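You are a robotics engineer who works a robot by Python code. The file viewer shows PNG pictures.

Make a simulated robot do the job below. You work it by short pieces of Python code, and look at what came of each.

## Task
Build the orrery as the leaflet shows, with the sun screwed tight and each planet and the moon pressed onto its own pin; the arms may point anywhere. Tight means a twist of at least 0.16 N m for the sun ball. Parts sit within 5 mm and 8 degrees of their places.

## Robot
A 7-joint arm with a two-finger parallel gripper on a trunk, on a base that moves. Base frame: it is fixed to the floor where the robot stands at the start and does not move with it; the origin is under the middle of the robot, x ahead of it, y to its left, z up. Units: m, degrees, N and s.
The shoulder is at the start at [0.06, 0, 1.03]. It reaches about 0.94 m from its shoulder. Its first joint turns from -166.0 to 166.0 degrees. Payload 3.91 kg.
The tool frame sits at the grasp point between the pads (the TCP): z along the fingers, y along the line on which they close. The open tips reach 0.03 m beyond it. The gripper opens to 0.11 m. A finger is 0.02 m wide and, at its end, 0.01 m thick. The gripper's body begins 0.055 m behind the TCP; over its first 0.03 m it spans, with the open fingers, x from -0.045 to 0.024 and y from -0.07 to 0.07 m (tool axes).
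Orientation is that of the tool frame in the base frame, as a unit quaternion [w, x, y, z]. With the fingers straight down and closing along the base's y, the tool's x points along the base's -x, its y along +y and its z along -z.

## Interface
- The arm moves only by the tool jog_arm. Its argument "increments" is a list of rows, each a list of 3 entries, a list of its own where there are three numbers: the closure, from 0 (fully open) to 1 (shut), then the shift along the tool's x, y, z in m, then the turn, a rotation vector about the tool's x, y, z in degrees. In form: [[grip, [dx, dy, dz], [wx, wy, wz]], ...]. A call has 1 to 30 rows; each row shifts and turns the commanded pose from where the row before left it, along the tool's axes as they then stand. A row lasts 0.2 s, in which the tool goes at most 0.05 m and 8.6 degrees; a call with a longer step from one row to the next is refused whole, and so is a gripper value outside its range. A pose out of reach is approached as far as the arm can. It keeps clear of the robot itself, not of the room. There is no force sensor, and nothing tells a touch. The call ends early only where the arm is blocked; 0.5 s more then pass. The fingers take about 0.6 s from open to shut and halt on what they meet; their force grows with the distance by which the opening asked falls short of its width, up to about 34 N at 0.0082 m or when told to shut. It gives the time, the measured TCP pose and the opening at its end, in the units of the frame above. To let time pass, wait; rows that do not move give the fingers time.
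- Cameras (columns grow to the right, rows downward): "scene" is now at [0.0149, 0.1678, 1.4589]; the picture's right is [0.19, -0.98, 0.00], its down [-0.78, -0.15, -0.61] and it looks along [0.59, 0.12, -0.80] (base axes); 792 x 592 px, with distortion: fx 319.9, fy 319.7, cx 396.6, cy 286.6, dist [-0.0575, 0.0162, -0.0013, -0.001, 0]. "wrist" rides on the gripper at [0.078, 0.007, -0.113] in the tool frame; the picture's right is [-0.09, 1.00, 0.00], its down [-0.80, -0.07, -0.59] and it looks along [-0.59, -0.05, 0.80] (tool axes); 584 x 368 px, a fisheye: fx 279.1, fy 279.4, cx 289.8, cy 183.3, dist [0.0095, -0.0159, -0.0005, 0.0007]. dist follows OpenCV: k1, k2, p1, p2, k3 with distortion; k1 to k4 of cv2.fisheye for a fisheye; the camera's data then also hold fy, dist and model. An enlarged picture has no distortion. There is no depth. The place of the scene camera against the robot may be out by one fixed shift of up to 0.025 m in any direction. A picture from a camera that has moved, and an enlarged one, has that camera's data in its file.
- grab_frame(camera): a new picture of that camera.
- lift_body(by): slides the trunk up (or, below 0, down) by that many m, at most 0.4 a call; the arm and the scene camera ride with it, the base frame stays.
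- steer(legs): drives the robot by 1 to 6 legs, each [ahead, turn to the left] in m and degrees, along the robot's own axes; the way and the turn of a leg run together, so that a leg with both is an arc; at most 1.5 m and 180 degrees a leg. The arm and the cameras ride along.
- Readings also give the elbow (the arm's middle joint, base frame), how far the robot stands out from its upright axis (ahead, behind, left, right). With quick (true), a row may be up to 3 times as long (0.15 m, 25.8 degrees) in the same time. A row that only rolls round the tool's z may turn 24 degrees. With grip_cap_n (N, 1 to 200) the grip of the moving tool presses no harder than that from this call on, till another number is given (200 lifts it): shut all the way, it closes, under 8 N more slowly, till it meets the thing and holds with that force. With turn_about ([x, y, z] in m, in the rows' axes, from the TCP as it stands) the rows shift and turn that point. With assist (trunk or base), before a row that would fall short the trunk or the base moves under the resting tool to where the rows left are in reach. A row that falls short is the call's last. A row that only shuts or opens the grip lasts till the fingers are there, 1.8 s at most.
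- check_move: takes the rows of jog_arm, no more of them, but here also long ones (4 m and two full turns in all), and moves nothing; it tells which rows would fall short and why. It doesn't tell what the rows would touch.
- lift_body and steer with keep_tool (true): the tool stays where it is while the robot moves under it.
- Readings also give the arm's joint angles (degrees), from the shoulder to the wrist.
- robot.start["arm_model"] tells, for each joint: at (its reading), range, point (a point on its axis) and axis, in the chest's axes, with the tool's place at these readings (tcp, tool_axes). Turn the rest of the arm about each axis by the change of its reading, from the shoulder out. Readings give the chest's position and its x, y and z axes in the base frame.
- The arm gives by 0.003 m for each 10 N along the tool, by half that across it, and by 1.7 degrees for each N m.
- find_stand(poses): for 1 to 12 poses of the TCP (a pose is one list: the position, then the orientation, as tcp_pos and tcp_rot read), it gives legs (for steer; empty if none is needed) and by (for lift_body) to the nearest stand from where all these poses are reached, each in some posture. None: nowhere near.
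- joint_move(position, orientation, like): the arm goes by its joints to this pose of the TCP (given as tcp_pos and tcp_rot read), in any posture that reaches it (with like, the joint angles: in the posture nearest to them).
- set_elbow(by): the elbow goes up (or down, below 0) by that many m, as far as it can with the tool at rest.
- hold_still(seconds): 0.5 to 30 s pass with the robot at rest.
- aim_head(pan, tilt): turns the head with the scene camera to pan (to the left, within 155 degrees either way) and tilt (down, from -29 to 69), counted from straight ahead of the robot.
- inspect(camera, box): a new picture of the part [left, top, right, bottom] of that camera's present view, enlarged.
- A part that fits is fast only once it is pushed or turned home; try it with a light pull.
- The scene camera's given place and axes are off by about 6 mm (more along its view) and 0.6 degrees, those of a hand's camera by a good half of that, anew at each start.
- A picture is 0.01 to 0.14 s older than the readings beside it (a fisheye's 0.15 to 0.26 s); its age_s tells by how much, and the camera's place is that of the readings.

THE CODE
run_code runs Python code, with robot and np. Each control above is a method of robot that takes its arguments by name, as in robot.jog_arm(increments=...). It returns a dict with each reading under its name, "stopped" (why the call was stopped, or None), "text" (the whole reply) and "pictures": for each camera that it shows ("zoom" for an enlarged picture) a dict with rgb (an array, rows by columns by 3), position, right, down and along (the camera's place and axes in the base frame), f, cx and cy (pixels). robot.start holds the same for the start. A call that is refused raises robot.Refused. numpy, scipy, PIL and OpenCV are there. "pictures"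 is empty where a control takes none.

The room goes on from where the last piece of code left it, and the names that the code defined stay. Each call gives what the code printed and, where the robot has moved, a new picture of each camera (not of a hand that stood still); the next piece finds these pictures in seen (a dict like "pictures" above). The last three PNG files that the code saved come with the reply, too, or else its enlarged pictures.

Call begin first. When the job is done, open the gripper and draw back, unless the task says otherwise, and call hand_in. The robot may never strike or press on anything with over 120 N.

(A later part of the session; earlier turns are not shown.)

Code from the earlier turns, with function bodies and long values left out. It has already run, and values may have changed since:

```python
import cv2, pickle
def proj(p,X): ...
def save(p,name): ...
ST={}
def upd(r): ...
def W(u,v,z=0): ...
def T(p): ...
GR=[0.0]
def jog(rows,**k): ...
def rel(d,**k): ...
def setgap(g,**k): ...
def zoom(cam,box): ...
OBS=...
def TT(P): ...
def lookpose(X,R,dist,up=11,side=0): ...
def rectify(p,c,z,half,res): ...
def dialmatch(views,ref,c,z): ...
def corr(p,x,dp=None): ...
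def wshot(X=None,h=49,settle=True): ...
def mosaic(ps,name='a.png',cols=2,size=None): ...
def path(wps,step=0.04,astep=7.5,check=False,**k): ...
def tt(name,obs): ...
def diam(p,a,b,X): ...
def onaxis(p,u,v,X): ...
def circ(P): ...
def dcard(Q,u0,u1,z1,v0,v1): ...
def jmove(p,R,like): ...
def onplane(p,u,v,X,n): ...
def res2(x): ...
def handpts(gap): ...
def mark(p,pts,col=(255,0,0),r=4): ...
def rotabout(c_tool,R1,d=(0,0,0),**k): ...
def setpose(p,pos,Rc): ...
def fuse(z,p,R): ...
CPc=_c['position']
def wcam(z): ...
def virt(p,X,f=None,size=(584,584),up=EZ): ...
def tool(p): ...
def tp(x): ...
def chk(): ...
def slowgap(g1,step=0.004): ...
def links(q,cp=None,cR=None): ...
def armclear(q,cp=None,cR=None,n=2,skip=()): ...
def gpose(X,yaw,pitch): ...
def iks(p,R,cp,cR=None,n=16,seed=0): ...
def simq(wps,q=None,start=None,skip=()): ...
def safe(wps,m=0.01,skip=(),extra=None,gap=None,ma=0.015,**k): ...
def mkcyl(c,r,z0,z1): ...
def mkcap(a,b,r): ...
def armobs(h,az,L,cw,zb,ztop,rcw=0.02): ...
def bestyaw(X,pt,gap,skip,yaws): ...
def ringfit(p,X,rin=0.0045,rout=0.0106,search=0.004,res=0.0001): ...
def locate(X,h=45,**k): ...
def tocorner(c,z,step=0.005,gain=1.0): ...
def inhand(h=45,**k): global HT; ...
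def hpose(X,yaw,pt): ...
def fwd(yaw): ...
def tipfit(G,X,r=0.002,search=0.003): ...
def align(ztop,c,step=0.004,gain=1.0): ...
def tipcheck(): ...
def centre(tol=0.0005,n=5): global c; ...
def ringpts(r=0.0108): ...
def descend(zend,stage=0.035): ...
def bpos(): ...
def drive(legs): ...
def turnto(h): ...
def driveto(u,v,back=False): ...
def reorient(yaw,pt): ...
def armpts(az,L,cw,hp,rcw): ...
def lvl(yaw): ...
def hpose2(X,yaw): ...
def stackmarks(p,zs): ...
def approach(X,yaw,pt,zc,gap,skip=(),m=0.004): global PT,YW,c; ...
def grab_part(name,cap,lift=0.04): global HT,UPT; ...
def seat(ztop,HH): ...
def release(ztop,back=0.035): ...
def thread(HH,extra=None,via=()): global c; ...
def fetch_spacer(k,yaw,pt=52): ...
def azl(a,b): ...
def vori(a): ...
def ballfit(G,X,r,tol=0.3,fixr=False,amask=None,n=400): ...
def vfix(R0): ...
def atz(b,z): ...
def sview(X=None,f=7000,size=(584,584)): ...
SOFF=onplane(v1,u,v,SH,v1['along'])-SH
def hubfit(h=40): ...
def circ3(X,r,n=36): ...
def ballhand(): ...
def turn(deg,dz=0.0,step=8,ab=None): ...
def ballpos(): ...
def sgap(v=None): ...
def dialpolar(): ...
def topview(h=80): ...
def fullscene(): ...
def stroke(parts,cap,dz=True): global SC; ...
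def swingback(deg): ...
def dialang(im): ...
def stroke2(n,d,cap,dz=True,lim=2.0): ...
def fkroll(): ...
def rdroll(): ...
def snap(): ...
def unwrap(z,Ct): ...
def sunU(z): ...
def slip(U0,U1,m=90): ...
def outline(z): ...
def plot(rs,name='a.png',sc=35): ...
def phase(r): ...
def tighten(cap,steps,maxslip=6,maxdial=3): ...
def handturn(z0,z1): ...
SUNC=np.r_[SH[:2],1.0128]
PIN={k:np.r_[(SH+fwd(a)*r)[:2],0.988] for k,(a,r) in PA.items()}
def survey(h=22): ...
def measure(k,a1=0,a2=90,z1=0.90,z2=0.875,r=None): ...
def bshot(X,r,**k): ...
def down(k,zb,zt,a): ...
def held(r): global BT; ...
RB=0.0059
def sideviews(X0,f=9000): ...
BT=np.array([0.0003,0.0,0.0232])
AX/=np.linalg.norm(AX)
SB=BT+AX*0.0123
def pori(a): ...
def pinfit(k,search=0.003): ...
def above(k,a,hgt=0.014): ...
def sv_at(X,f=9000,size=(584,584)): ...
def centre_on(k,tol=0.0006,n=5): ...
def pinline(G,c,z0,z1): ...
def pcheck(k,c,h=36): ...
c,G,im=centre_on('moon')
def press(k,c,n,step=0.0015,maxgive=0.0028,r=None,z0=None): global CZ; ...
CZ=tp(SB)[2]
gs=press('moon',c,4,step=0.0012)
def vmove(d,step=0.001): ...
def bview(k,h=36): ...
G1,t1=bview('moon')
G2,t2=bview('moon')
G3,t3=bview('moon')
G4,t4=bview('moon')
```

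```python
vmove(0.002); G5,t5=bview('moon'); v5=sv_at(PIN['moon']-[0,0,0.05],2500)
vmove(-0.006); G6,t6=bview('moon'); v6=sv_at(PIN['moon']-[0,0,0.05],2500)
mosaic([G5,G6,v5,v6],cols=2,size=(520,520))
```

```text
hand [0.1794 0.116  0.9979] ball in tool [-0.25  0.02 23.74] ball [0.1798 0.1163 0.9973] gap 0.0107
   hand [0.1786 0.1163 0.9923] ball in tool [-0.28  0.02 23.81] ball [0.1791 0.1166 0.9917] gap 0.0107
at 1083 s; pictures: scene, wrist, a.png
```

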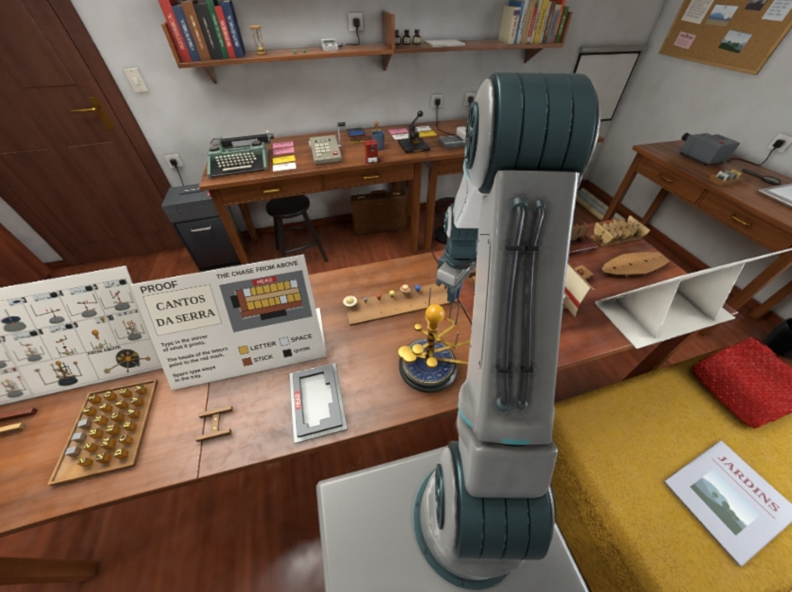

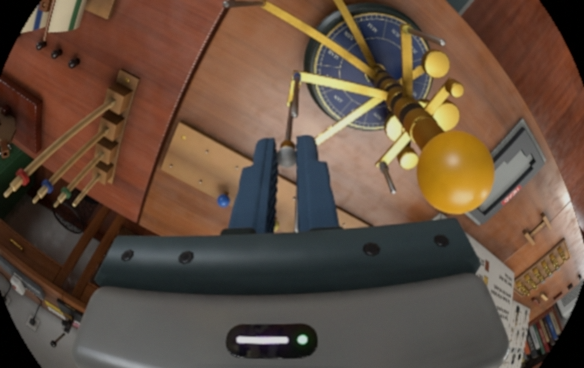

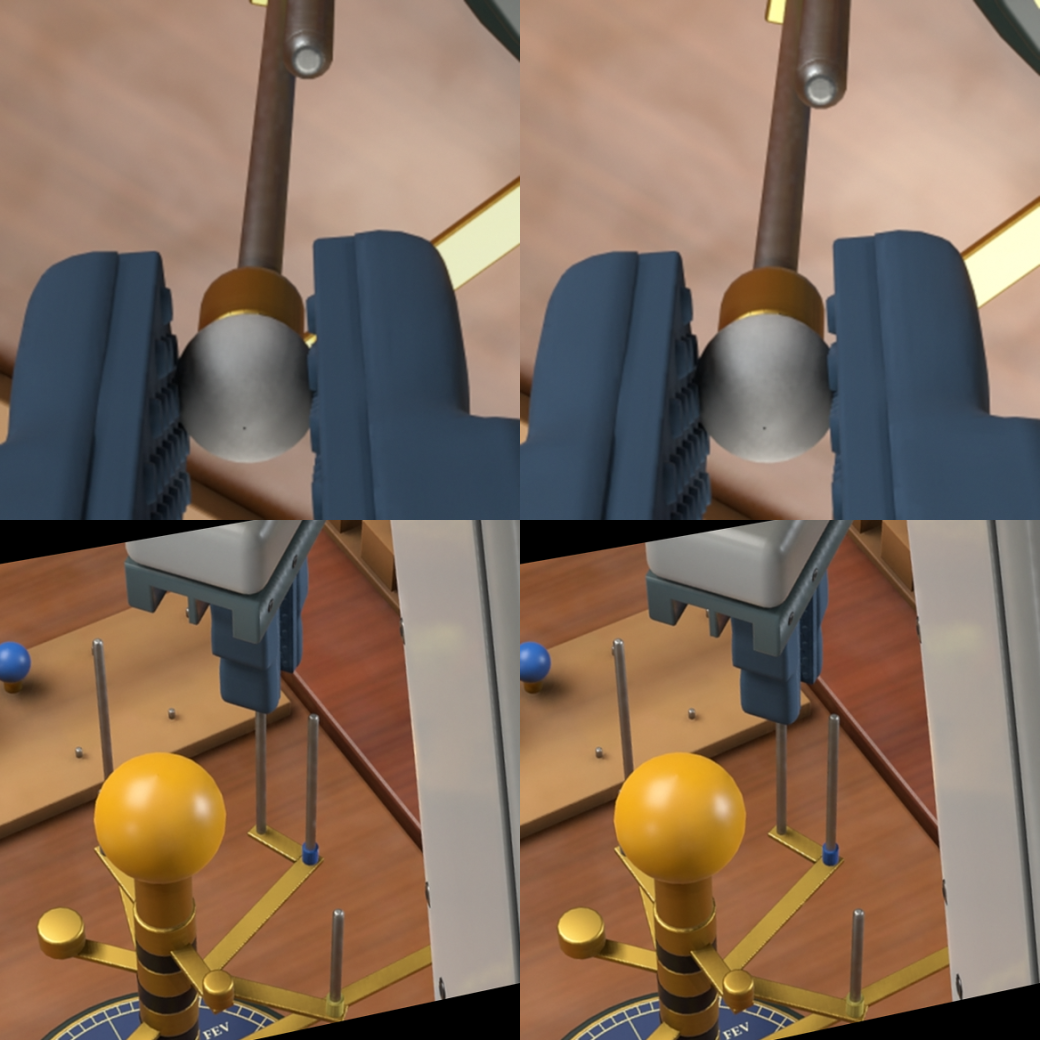

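```python
def track(A,B,box,m=60):
    x0,y0,x1,y1=box; a=cv2.cvtColor(A['rgb'],cv2.COLOR_RGB2LAB).astype(np.float32); b=cv2.cvtColor(B['rgb'],cv2.COLOR_RGB2LAB).astype(np.float32)
    X0,Y0=max(0,x0-m),max(0,y0-m); r=cv2.matchTemplate(b[Y0:y1+m,X0:x1+m],a[y0:y1,x0:x1],cv2.TM_CCOEFF_NORMED); j,i=np.unravel_index(r.argmax(),r.shape)
    f=lambda a,b,c:0.5*(a-c)/(a-2*b+c)
    try: return np.array([X0+i+f(*r[j,i-1:i+2])-x0,Y0+j+f(*r[j-1:j+2,i])-y0])
    except: return np.array([np.nan,np.nan])
setgap(0.0,grip_cap_n=15); upd(robot.hold_still(seconds=0.6))
A=sv_at(PIN['moon'],9000); save(A,'a.png')
```

```text
gap 0.0105
at 1084 s; pictures: scene, wrist, a.png
```

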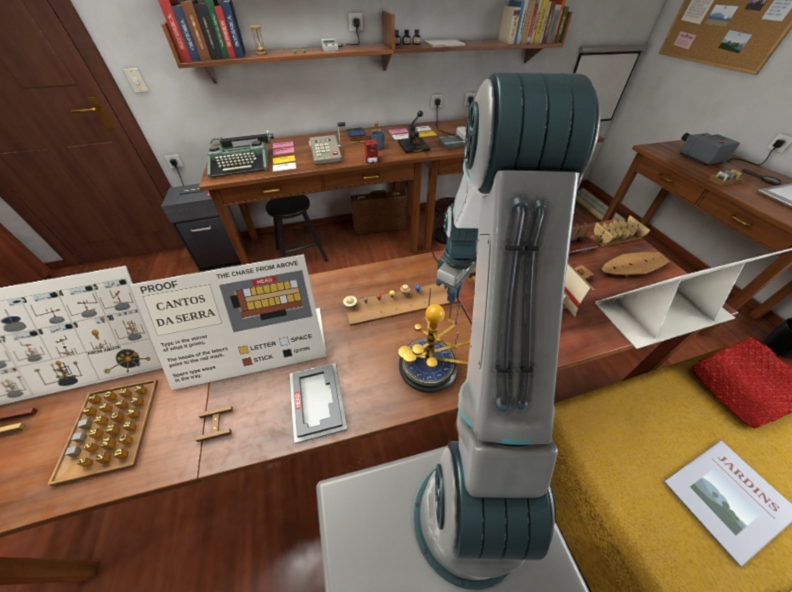

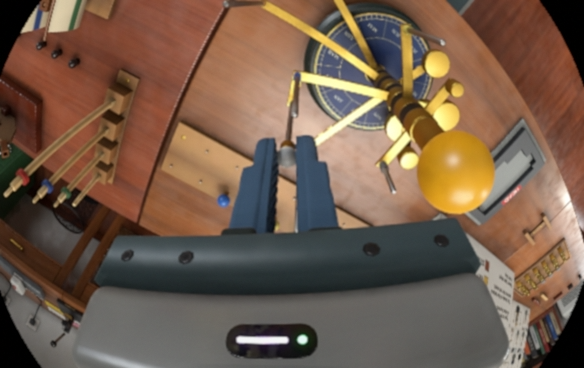

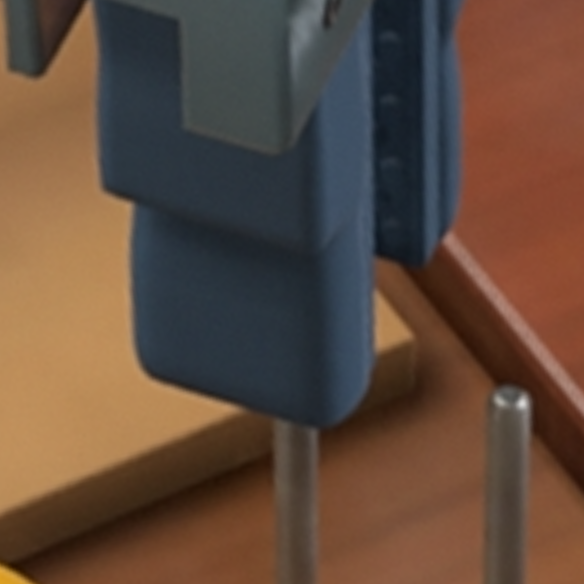

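```python
pxmm=9000/np.linalg.norm(PIN['moon']+SOFF-A['position'])/1000*np.sqrt(1-A['along'][2]**2); print(pxmm)
cum=0; LOGM=[]
def stepm(d):
    global cum
    vmove(d); cum+=d*1000; upd(robot.hold_still(seconds=0.5)); B=sv_at(PIN['moon'],9000)
    f_=track(A,B,(150,100,330,260)); p_=track(A,B,(485,380,535,425),30); h=-f_[1]/pxmm; p=-p_[1]/pxmm
    print('cmd %5.1f hand %5.2f pin %5.2f  rel %5.2f  give %5.2f  side %.2f %.2f'%(cum,h,p,h-p,h-cum,f_[0]/11,p_[0]/11)); LOGM.append((cum,h,p))
for i in range(5): stepm(0.001)
for i in range(12): stepm(-0.0008)
```

```text
7.539415350699313
cmd   1.0 hand  1.17 pin  0.08  rel  1.09  give  0.17  side -0.06 -0.10
cmd   2.0 hand  2.30 pin  0.09  rel  2.21  give  0.30  side -0.11 -0.19
cmd   3.0 hand  2.30 pin -0.25  rel  2.55  give -0.70  side 0.07 0.08
cmd   4.0 hand  3.83 pin -0.24  rel  4.07  give -0.17  side 0.04 0.10
cmd   5.0 hand  5.01 pin -0.17  rel  5.18  give  0.01  side -0.02 0.06
cmd   4.2 hand  4.93 pin -0.17  rel  5.11  give  0.73  side -0.01 0.06
cmd   3.4 hand  3.68 pin -0.13  rel  3.81  give  0.28  side -0.07 0.03
cmd   2.6 hand  2.45 pin -0.09  rel  2.54  give -0.15  side -0.09 -0.00
cmd   1.8 hand  1.32 pin -0.08  rel  1.40  give -0.48  side -0.19 -0.08
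cmd   1.0 hand  0.54 pin -0.04  rel  0.58  give -0.46  side -0.24 -0.12
cmd   0.2 hand  0.84 pin -0.41  rel  1.25  give  0.64  side 0.78 0.43
cmd  -0.6 hand -0.33 pin -0.39  rel  0.06  give  0.27  side 0.72 0.49
cmd  -1.4 hand -0.19 pin -0.63  rel  0.44  give  1.21  side 0.94 0.77
cmd  -2.2 hand -0.74 pin -0.90  rel  0.15  give  1.46  side 1.17 0.96
cmd  -3.0 hand -0.85 pin -0.98  rel  0.13  give  2.15  side 1.14 0.93
cmd  -3.8 hand -1.02 pin -0.60  rel -0.41  give  2.78  side 0.92 0.80
cmd  -4.6 hand -1.51 pin -0.81  rel -0.70  give  3.09  side 1.27 1.11
at 1100 s; pictures: scene, wrist, 2734_zoom.png, 2738_zoom.png, 2742_zoom.png
```

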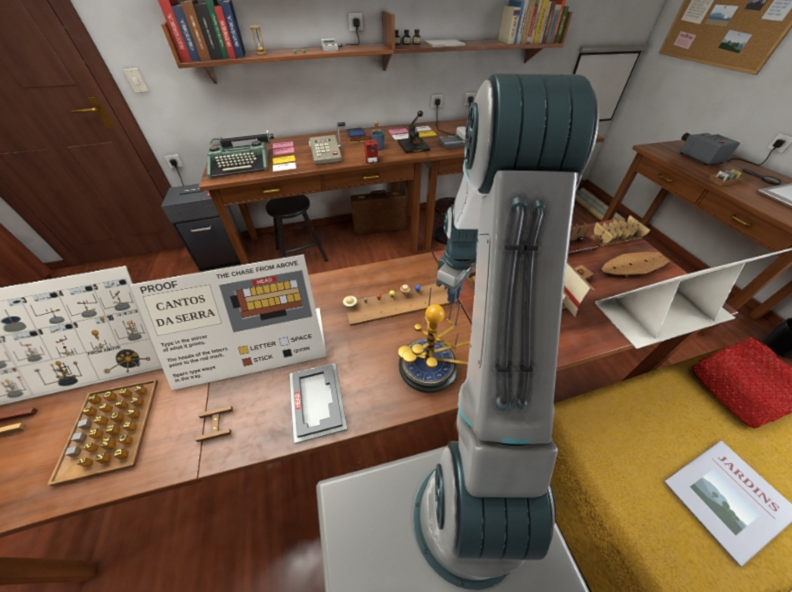

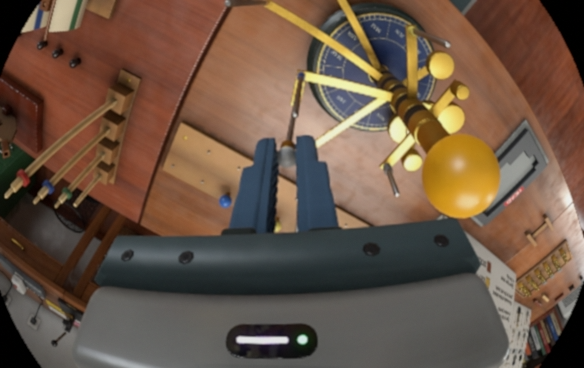

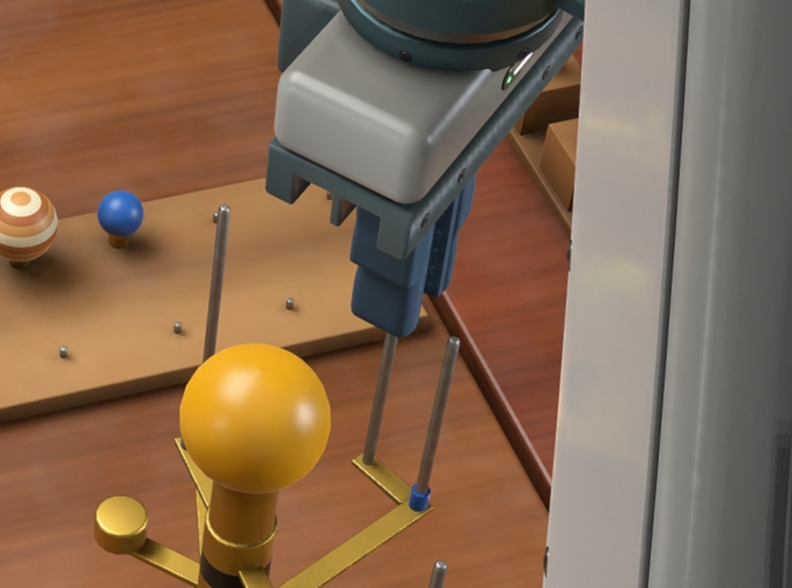

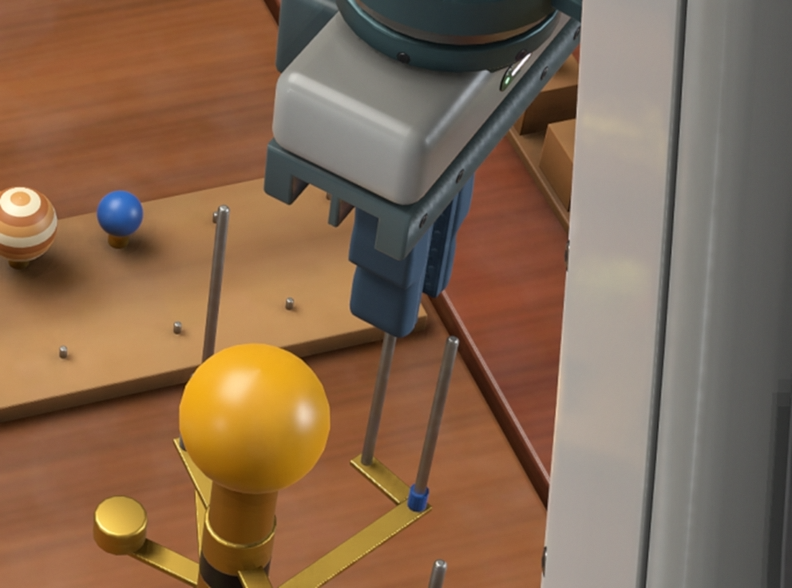

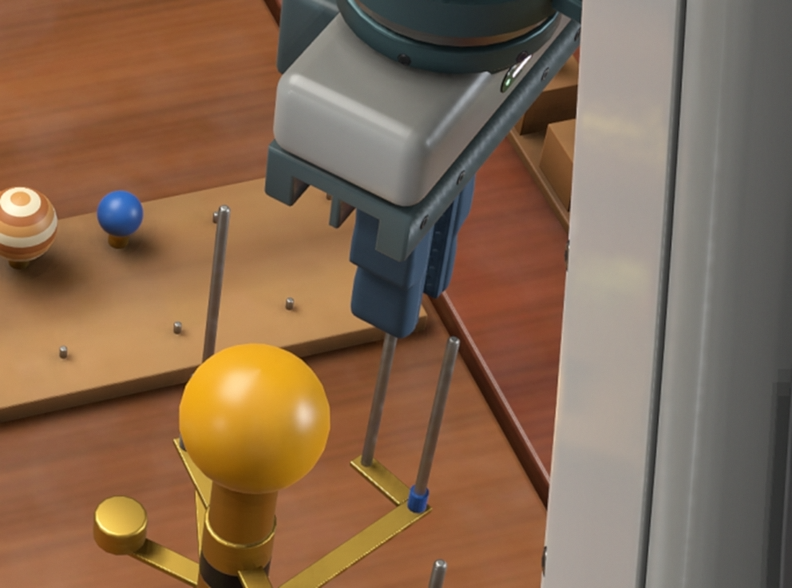

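```python
G7,t7=bview('moon')
stepm(0.003)
for i in range(4): stepm(0.0008)
G8,t8=bview('moon')
mosaic([G7,G8])
```

```text
hand [0.1787 0.1133 0.9893] ball in tool [-0.23 -0.03 23.62] ball [0.1792 0.1136 0.9889] gap 0.0102
cmd  -1.6 hand -0.77 pin -0.98  rel  0.21  give  0.83  side 0.71 0.57
cmd  -0.8 hand -0.09 pin -0.81  rel  0.73  give  0.71  side 0.69 0.52
cmd   0.0 hand  0.17 pin -0.61  rel  0.78  give  0.17  side 0.44 0.31
cmd   0.8 hand  0.85 pin -0.05  rel  0.90  give  0.05  side 0.38 0.27
cmd   1.6 hand  0.99 pin  0.04  rel  0.95  give -0.61  side 0.08 -0.01
   hand [0.1786 0.1155 0.9925] ball in tool [-0.2   0.03 23.57] ball [0.179  0.1158 0.9921] gap 0.0101
at 1106 s; pictures: scene, wrist, a.png
```

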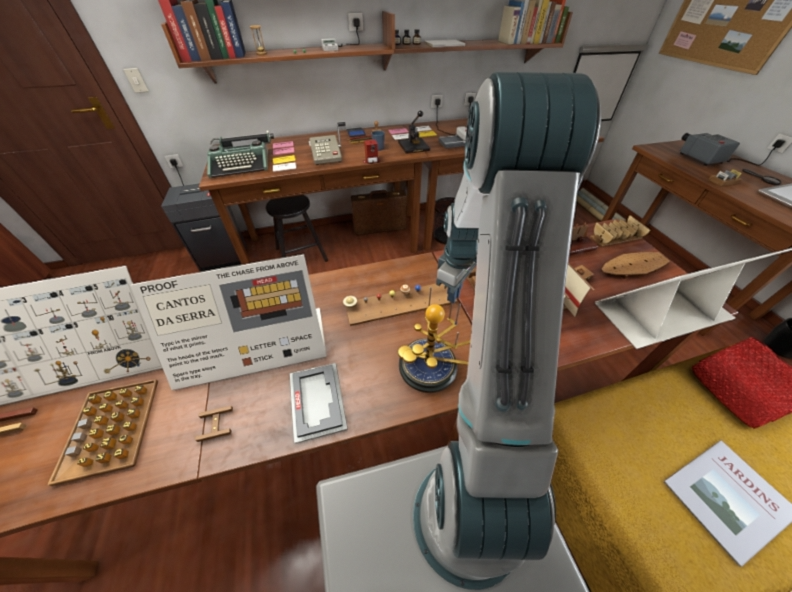

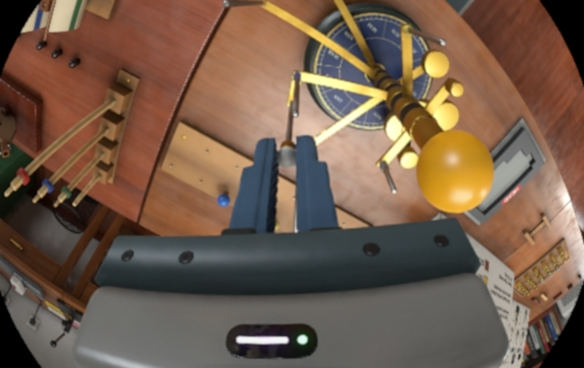

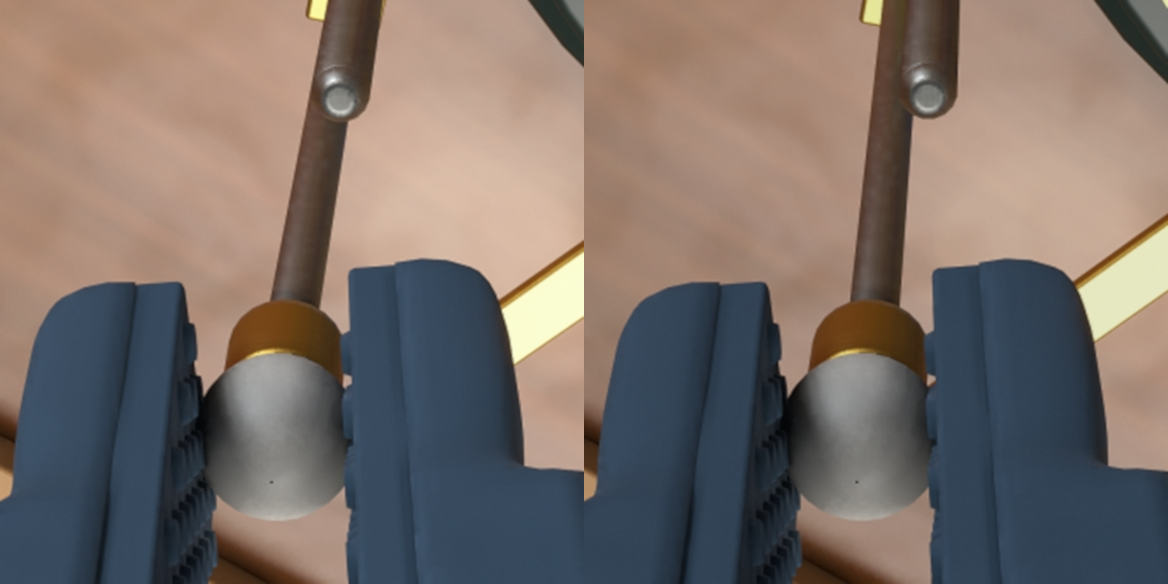

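```python
def relpin(G,k2):
    """where the other pin's top lies in the tool frame, on the plane 45 mm/…; compared between pictures"""
    X=np.r_[PIN[k2][:2],0.989]; c,rr,im=ringfit(G,X,rin=0.001,rout=0.001,search=0.0035,res=0.00005); q=tool(G); uv=proj(G,c); P=onplane(q,*uv,np.array([0,0,0.0258]),np.array([0,0,1.])); return (P*1000).round(2)
print('G1',relpin(G1,'earth'),'G3',relpin(G3,'earth'),'G4',relpin(G4,'earth'),'G6',relpin(G6,'earth'),'G7',relpin(G7,'earth'),'G8',relpin(G8,'earth'))
gs=[]
for i in range(2):
    stepm(0.001); G,t=bview('moon'); print(relpin(G,'earth')); gs.append(G)
mosaic(gs)
```

```text
G1 [23.84  6.32 25.8 ] G3 [23.34  6.21 25.8 ] G4 [23.52  6.28 25.8 ] G6 [23.34  6.02 25.8 ] G7 [23.18  6.42 25.8 ] G8 [23.55  6.48 25.8 ]
cmd   2.6 hand  1.55 pin  0.21  rel  1.34  give -1.05  side -0.31 -0.35
   hand [0.1783 0.1162 0.9939] ball in tool [-0.25  0.04 23.69] ball [0.1787 0.1165 0.9934] gap 0.0101
[23.59  6.43 25.8 ]
cmd   3.6 hand  5.04 pin -0.20  rel  5.24  give  1.44  side 0.51 0.24
   hand [0.1783 0.1143 0.9956] ball in tool [-0.21  0.02 23.62] ball [0.1787 0.1146 0.9952] gap 0.0101
[24.69  6.68 25.8 ]
at 1109 s; pictures: scene, wrist, a.png
```

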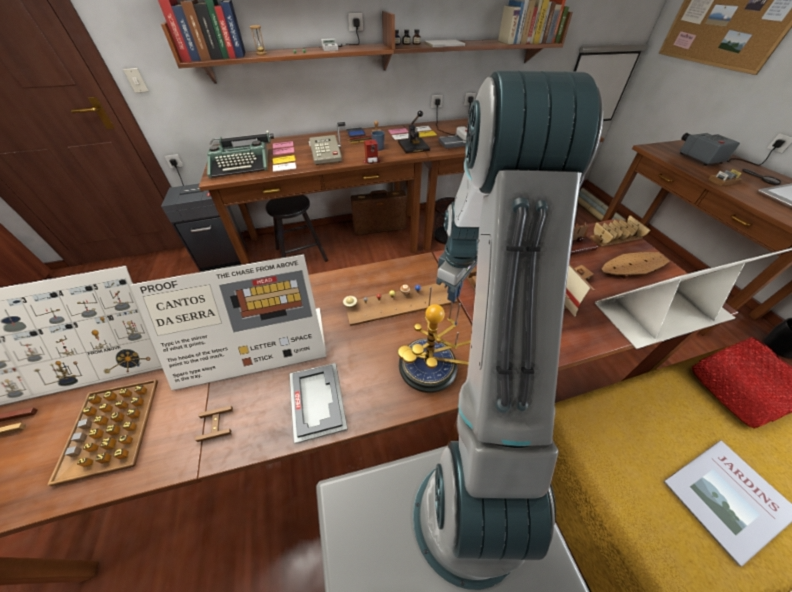

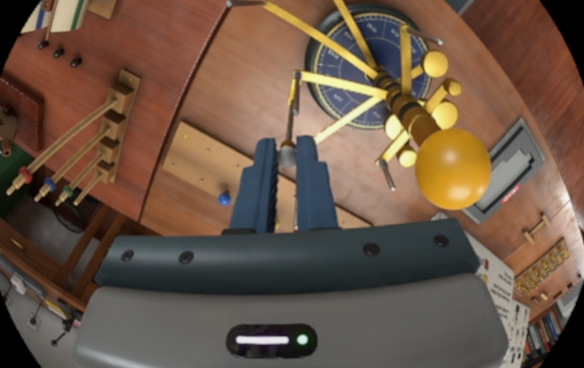

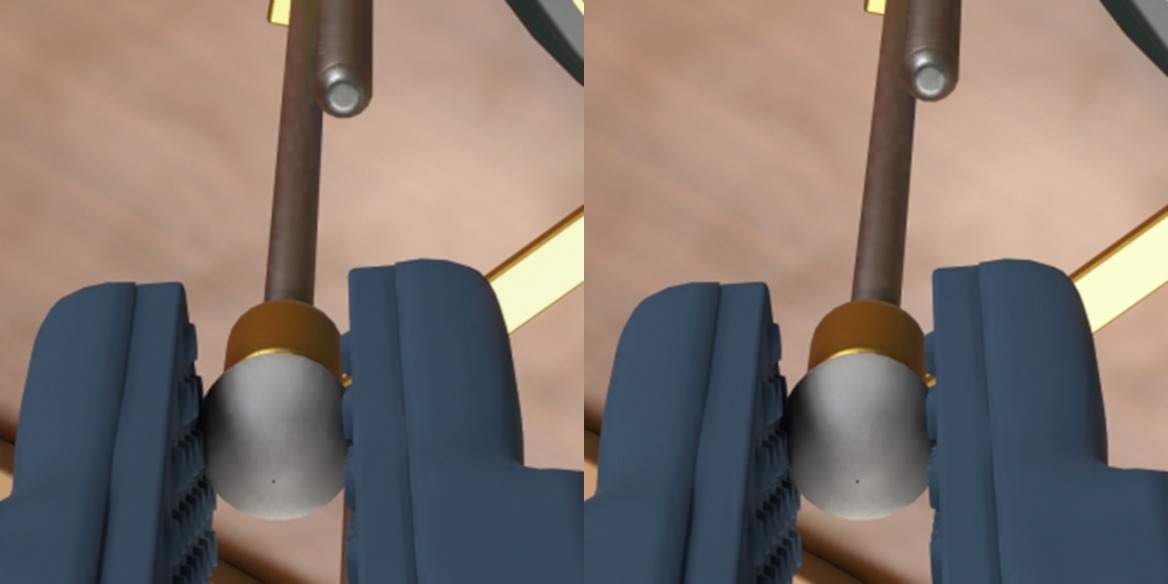

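```python
stepm(-0.003); stepm(-0.002); stepm(-0.0015); stepm(-0.0012); G,t=bview('moon'); print(relpin(G,'earth'))
stepm(0.003); stepm(0.0013); G1,t=bview('moon'); print(relpin(G1,'earth'))
slowgap(0.02,0.003); G2,t=bview('moon'); rel([0,0,0.04],step=0.006)
OBS['moon']=(lambda X:(lambda Q:np.linalg.norm(Q-X,axis=1)-0.006))(np.r_[T(PIN['moon'])[:2],0.992])
mosaic([G1,G2,sv_at(PIN['moon'],9000)],cols=3,size=(500,500))
```

```text
cmd   0.6 hand  0.90 pin -0.34  rel  1.24  give  0.30  side 0.27 0.33
cmd  -1.4 hand -0.80 pin -0.33  rel -0.47  give  0.60  side 0.44 0.53
cmd  -2.9 hand -1.52 pin -0.57  rel -0.95  give  1.38  side 0.64 0.66
cmd  -4.1 hand -2.37 pin -0.53  rel -1.83  give  1.73  side 0.57 0.70
   hand [0.1791 0.1134 0.9881] ball in tool [-0.21  0.01 23.59] ball [0.1795 0.1137 0.9877] gap 0.0101
[22.91  6.   25.8 ]
cmd  -1.1 hand -0.58 pin -0.68  rel  0.10  give  0.52  side 0.24 0.24
cmd   0.2 hand  0.62 pin -0.73  rel  1.35  give  0.42  side 0.30 0.21
   hand [0.1787 0.1153 0.9927] ball in tool [-0.25  0.01 23.68] ball [0.1791 0.1156 0.9922] gap 0.0101
[23.72  6.37 25.8 ]
gap 0.0196
   hand [0.1787 0.1153 0.9926] ball in tool [-0.26 -0.07 24.69] ball [0.1792 0.1155 0.9911] gap 0.0196
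at [0.178  0.1161 1.0552] err mm [-0.9 -0.3  0.1] deg 0.00 q [ 16.4  24.3  -2.2 112.7  -0.9  40.9 -56.3] gap 0.0196
at 1120 s; pictures: scene, wrist, a.png
```

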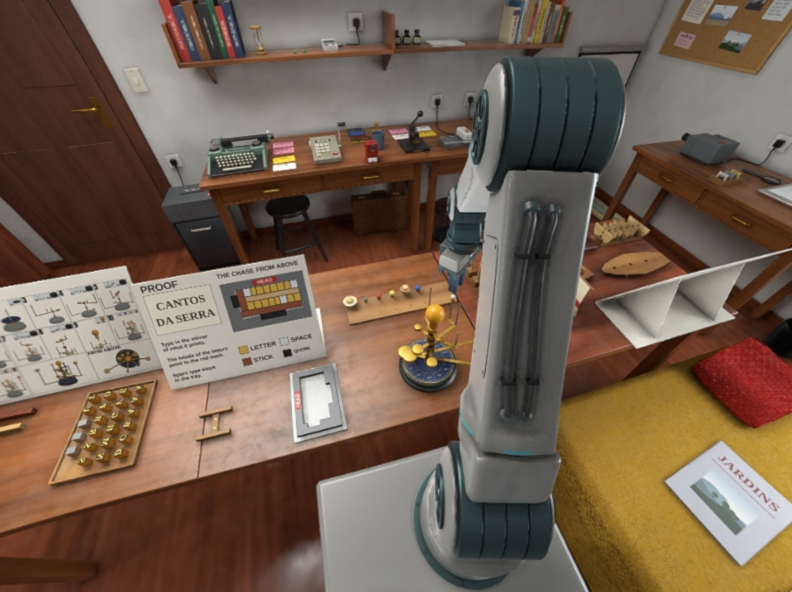

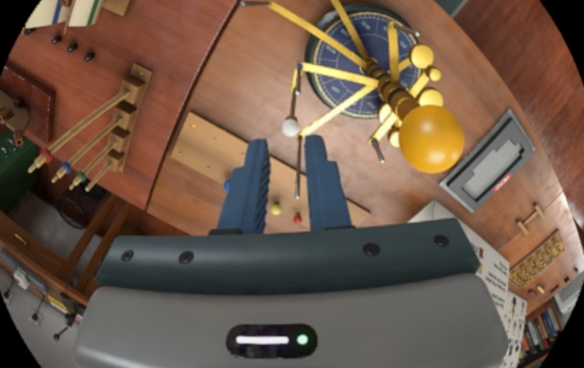

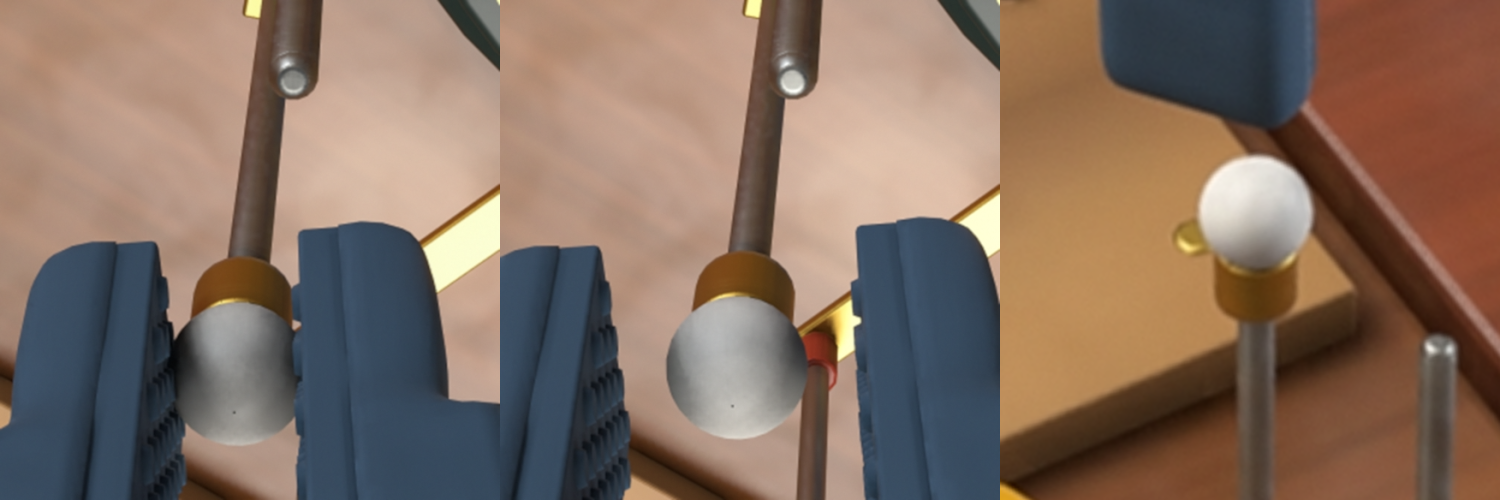

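```python
def sunhand():
    """hand's place (table frame, mm) from the sun's outline, and the tool's tilt left out"""
    G=wshot(SUNC,58,False); b=ballfit(G,SUNC,0.0217,tol=0.12); t=ST['fR'].T@(b['X']-ST['fp']); return t
def state(k,k2=None,tag=''):
    wshot(); G=wshot(tp(SB)-[0,0,0.008],36,False); b=ballfit(G,tp(BT),RB,tol=0.45); t=ST['fR'].T@(b['X']-ST['fp'])
    d=ST['fR'].T@b['d']; pj=(CPc+d*(0.0258-CPc[2])/d[2])*1000; m=relpin(G,k2)[0]-pj[0] if k2 else 0
    s_=sunhand(); hd=-(T(R00@(s_-S00)+W(0,0,0)))*1000
    print(tag,'cmd %5.1f'%cum,'hand by sun',hd.round(2),'by reading',((T(tp(BT))-H00)*1000).round(1),'ball',(t*1000).round(2),'m %.2f'%m,'gap',ST['gap']); return G
def zero():
    global S00,R00,H00,cum
    wshot(); S00=sunhand(); R00=ST['fR'].copy(); H00=T(tp(BT)); cum=0
def mv(d):
    global cum
    vmove(d); cum+=d*1000
BT=np.array([0,0,0.0235]); SB=BT+AX*0.0128
rel([0,0,0.9912-tp(BT)[2]],step=0.006); G,t=bview('moon')
jog([[GR[0],[t[0]*0.7,t[1]*0.7,0],[0,0,0]]]); zero(); gs=[state('moon','earth','open')]
setgap(0.0,grip_cap_n=15); gs.append(state('moon','earth','held'))
for i in range(4): mv(-0.0015); gs.append(state('moon','earth'))
mosaic(gs,cols=3,size=(420,420))
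```

```text
at [0.1782 0.1143 1.0539] err mm [ 0.7 -1.7 -0.2] deg 0.00 q [ 16.4  24.4  -2.2 112.7  -0.9  40.8 -56.3] gap 0.0196
   hand [0.1786 0.1144 1.0311] ball in tool [ 8.07  2.13 12.8 ] ball [0.1707 0.1114 1.0417] gap 0.0196
open cmd   0.0 hand by sun [ 0.02  0.02 -0.11] by reading [-0.  0. -0.] ball [16.27  1.64 -1.3 ] m 29.72 gap 0.0196
gap 0.0
held cmd   0.0 hand by sun [ 0.19  0.06 -0.15] by reading [ 0.2  0.  -0.2] ball [-17.58  -4.11  53.09] m 31.48 gap 0.0
 cmd  -1.5 hand by sun [ 0.29  0.09 -1.64] by reading [ 0.1 -0.1 -2.9] ball [-23.82  -4.49  63.24] m 31.22 gap 0.0
 cmd  -3.0 hand by sun [ 0.36  0.12 -2.79] by reading [ 0.   0.2 -3.2] ball [-25.9   -4.68  66.4 ] m 31.25 gap 0.0
 cmd  -4.5 hand by sun [ 0.4   0.16 -3.83] by reading [ 0.8  0.7 -3.5] ball [-17.47  -4.05  52.4 ] m 31.75 gap 0.0
 cmd  -6.0 hand by sun [ 0.46  0.18 -4.96] by reading [ 0.9  0.6 -5.3] ball [-17.89  -4.11  53.34] m 31.24 gap 0.0
at 1129 s; pictures: scene, wrist, a.png
```

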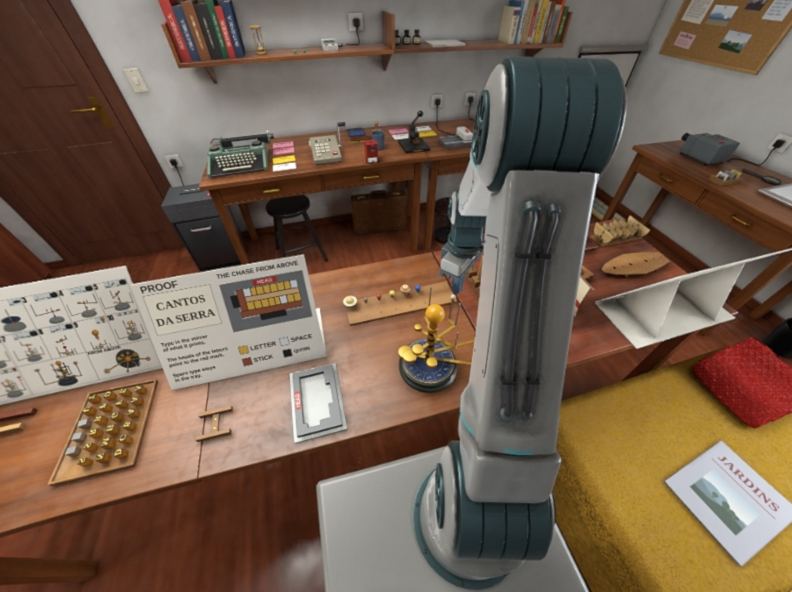

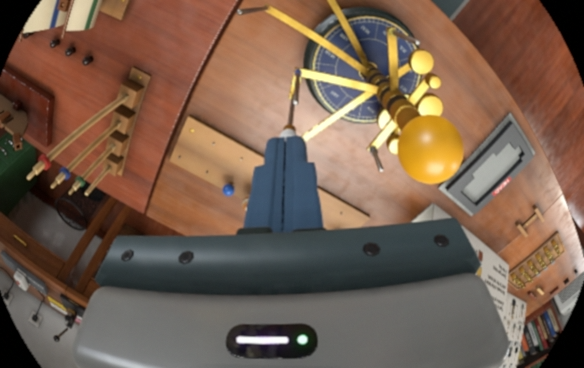

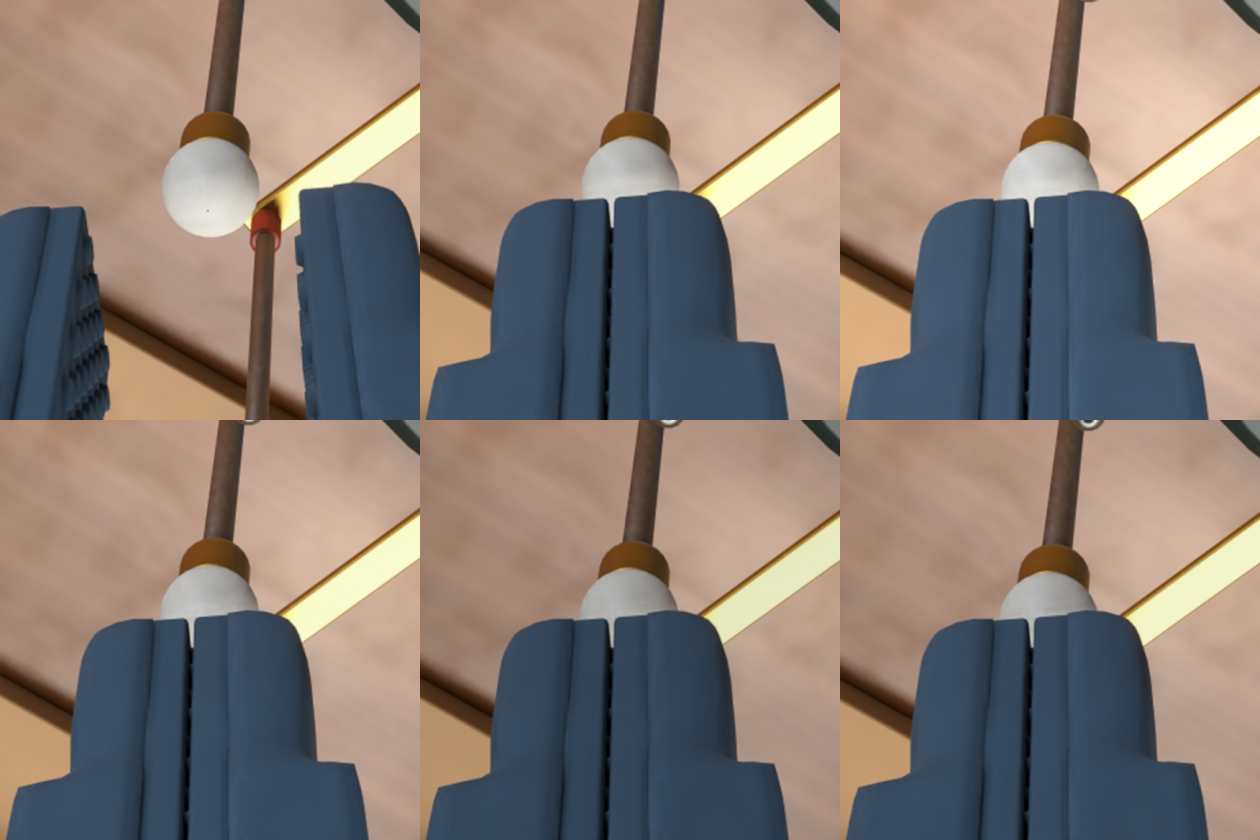

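```python
setgap(0.021); wshot()
MX=W(0.1792,0.1155,0.9912)
rel(np.r_[(MX-tp(BT))[:2],0]); wshot(); b,G=bshot(MX,RB); MX=atz(b,0.9912); print(T(MX),T(tp(BT)))
safe([(ST['p']+np.r_[(MX-tp(BT))[:2]*0.8,MX[2]-tp(BT)[2]],None)],skip=('moon','aMoonpin'),m=0.004,step=0.006)
G,t=bview('moon'); save(G,'a.png')
```

```text
gap 0.0211
at [0.1779 0.1159 1.048 ] err mm [-1.7 -0.7 -0.6] deg 0.26 q [ 16.5  25.1  -2.2 113.   -0.9  39.9 -56.3] gap 0.0211
[0.1789 0.1155 0.9912] [0.1784 0.1144 1.0246]
clear [(0.012, 'fing', 'aEarth'), (0.0347, 'body', 'sun')] (0.144, 'fore', 'sun')
at [0.1787 0.1158 1.0149] err mm [ 0.6 -0.8 -0. ] deg 0.00 q [ 16.5  28.7  -2.  114.1  -1.   35.3 -56.1] gap 0.0211
   arm [(0.143, 'fore', 'sun')]
   hand [0.1793 0.1155 0.9926] ball in tool [-0.19  0.22 24.24] ball [0.1793 0.1157 0.9918] gap 0.0211
at 1133 s; pictures: scene, wrist, a.png
```

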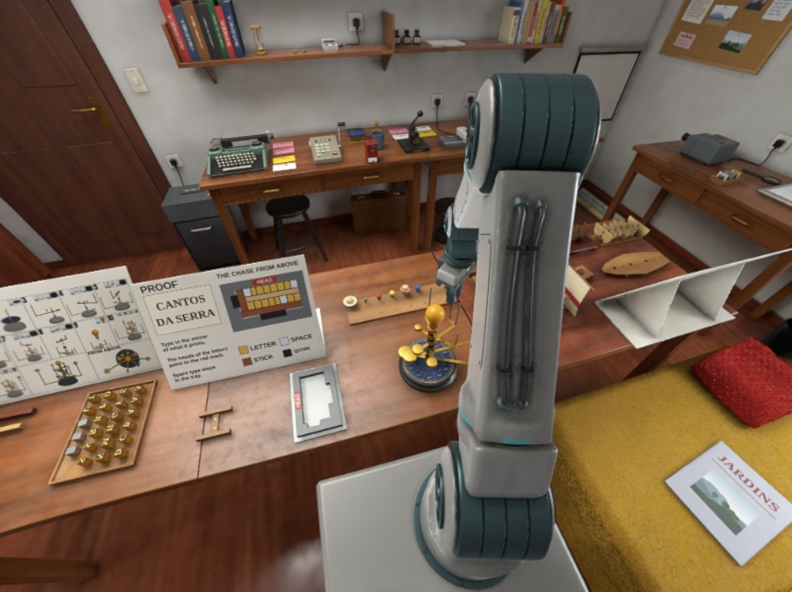

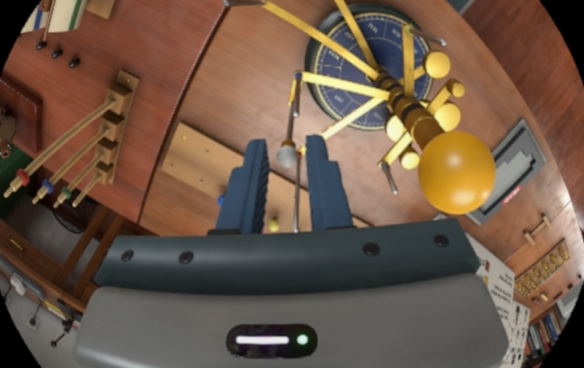

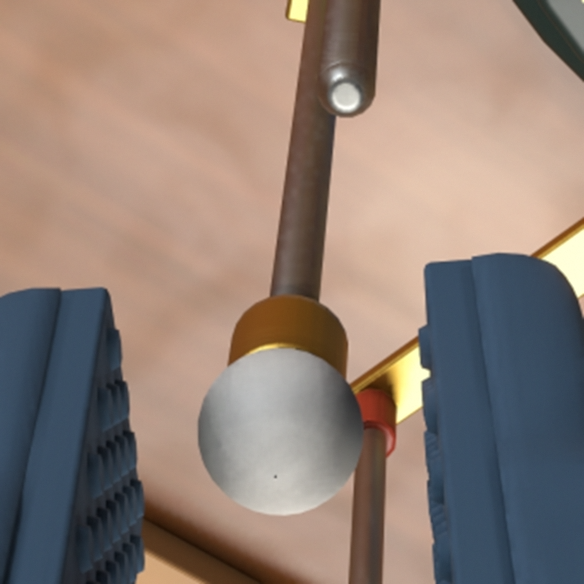

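```python
mv(-0.001); zero(); gs=[state('moon','earth','open')]
setgap(0.0,grip_cap_n=15); gs.append(state('moon','earth','held'))
assert ST['gap']>0.008
for i in range(4): mv(-0.0014); gs.append(state('moon','earth'))
mosaic(gs,cols=3,size=(420,420))
```

```text
open cmd   0.0 hand by sun [ 0.07  0.01 -0.04] by reading [-0.   0.1  0.1] ball [-0.12  0.21 23.26] m 24.92 gap 0.0211
gap 0.0102
held cmd   0.0 hand by sun [ 0.21 -0.    0.15] by reading [0.2 0.1 0.1] ball [-0.02 -0.01 23.09] m 25.15 gap 0.0102
 cmd  -1.4 hand by sun [ 0.39 -0.25 -0.38] by reading [ 0.3 -0.1 -0.4] ball [ 0.07 -0.   22.93] m 25.14 gap 0.0102
 cmd  -2.8 hand by sun [ 0.85 -0.83 -1.42] by reading [ 1.6 -0.7 -0.4] ball [-0.06 -0.01 23.1 ] m 25.11 gap 0.0102
 cmd  -4.2 hand by sun [ 1.26 -1.3  -2.59] by reading [ 2.5 -0.7 -1. ] ball [-0.01 -0.02 22.97] m 25.11 gap 0.0102
 cmd  -5.6 hand by sun [ 1.82 -1.9  -3.75] by reading [ 2.3 -2.6 -2.4] ball [-0.02 -0.02 22.93] m 22.34 gap 0.0102
at 1141 s; pictures: scene, wrist, a.png
```

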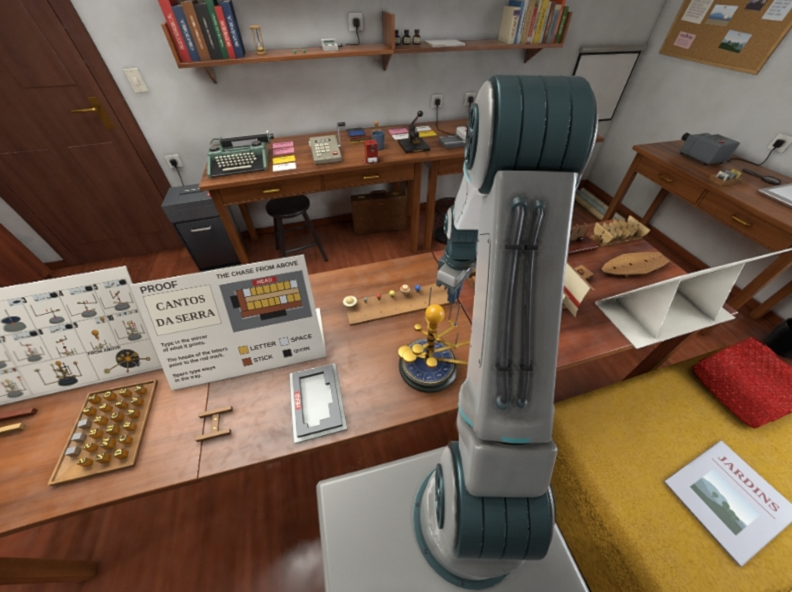

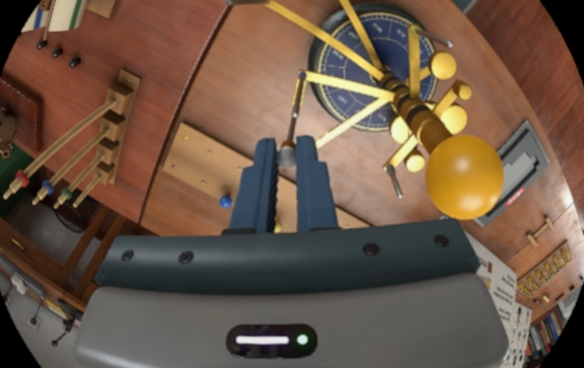

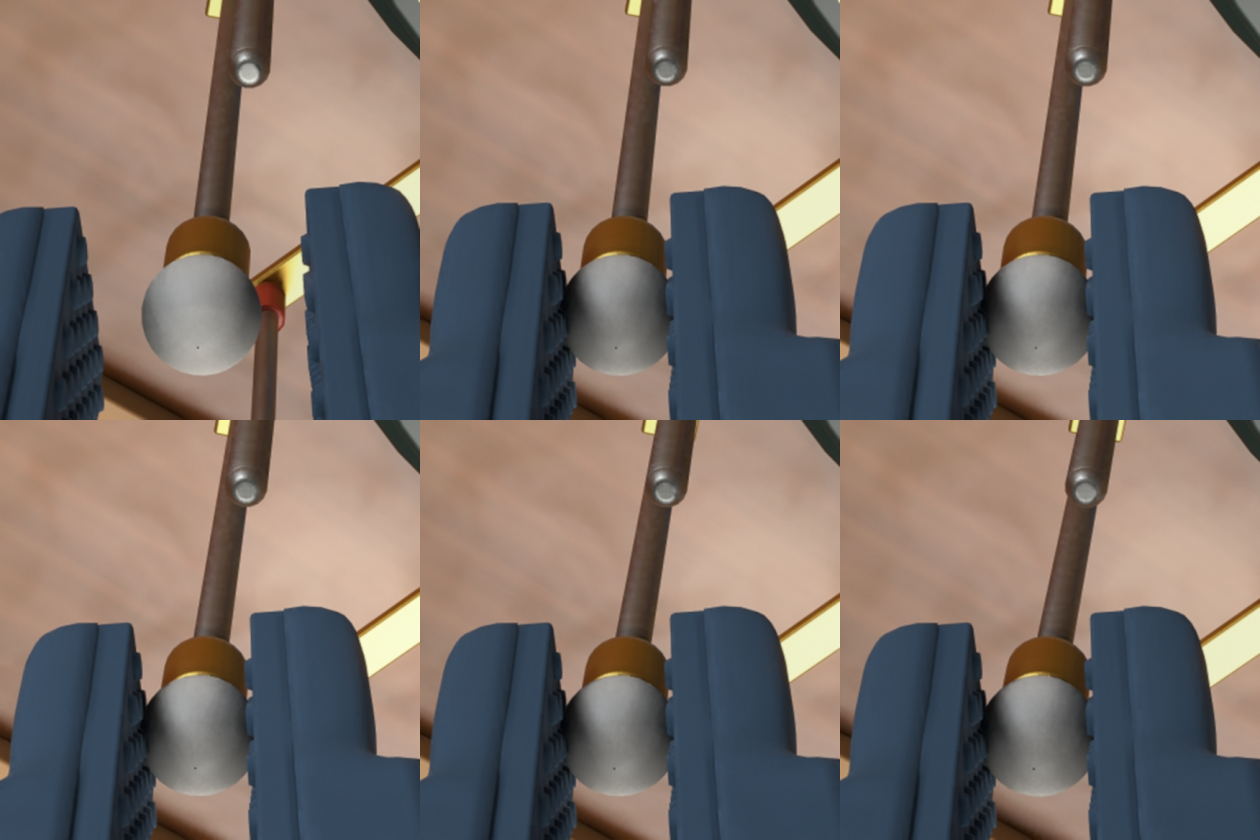

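```python
BOX=[290-60,56,290+60,176]
def wz():
    upd(robot.hold_still(seconds=0.5)); return zoom('wrist',BOX)
Z0=wz(); save(Z0,'a.png'); print(Z0['rgb'].shape)
```

```text
(584, 584, 3)
at 1142 s; pictures: scene, wrist, a.png
```

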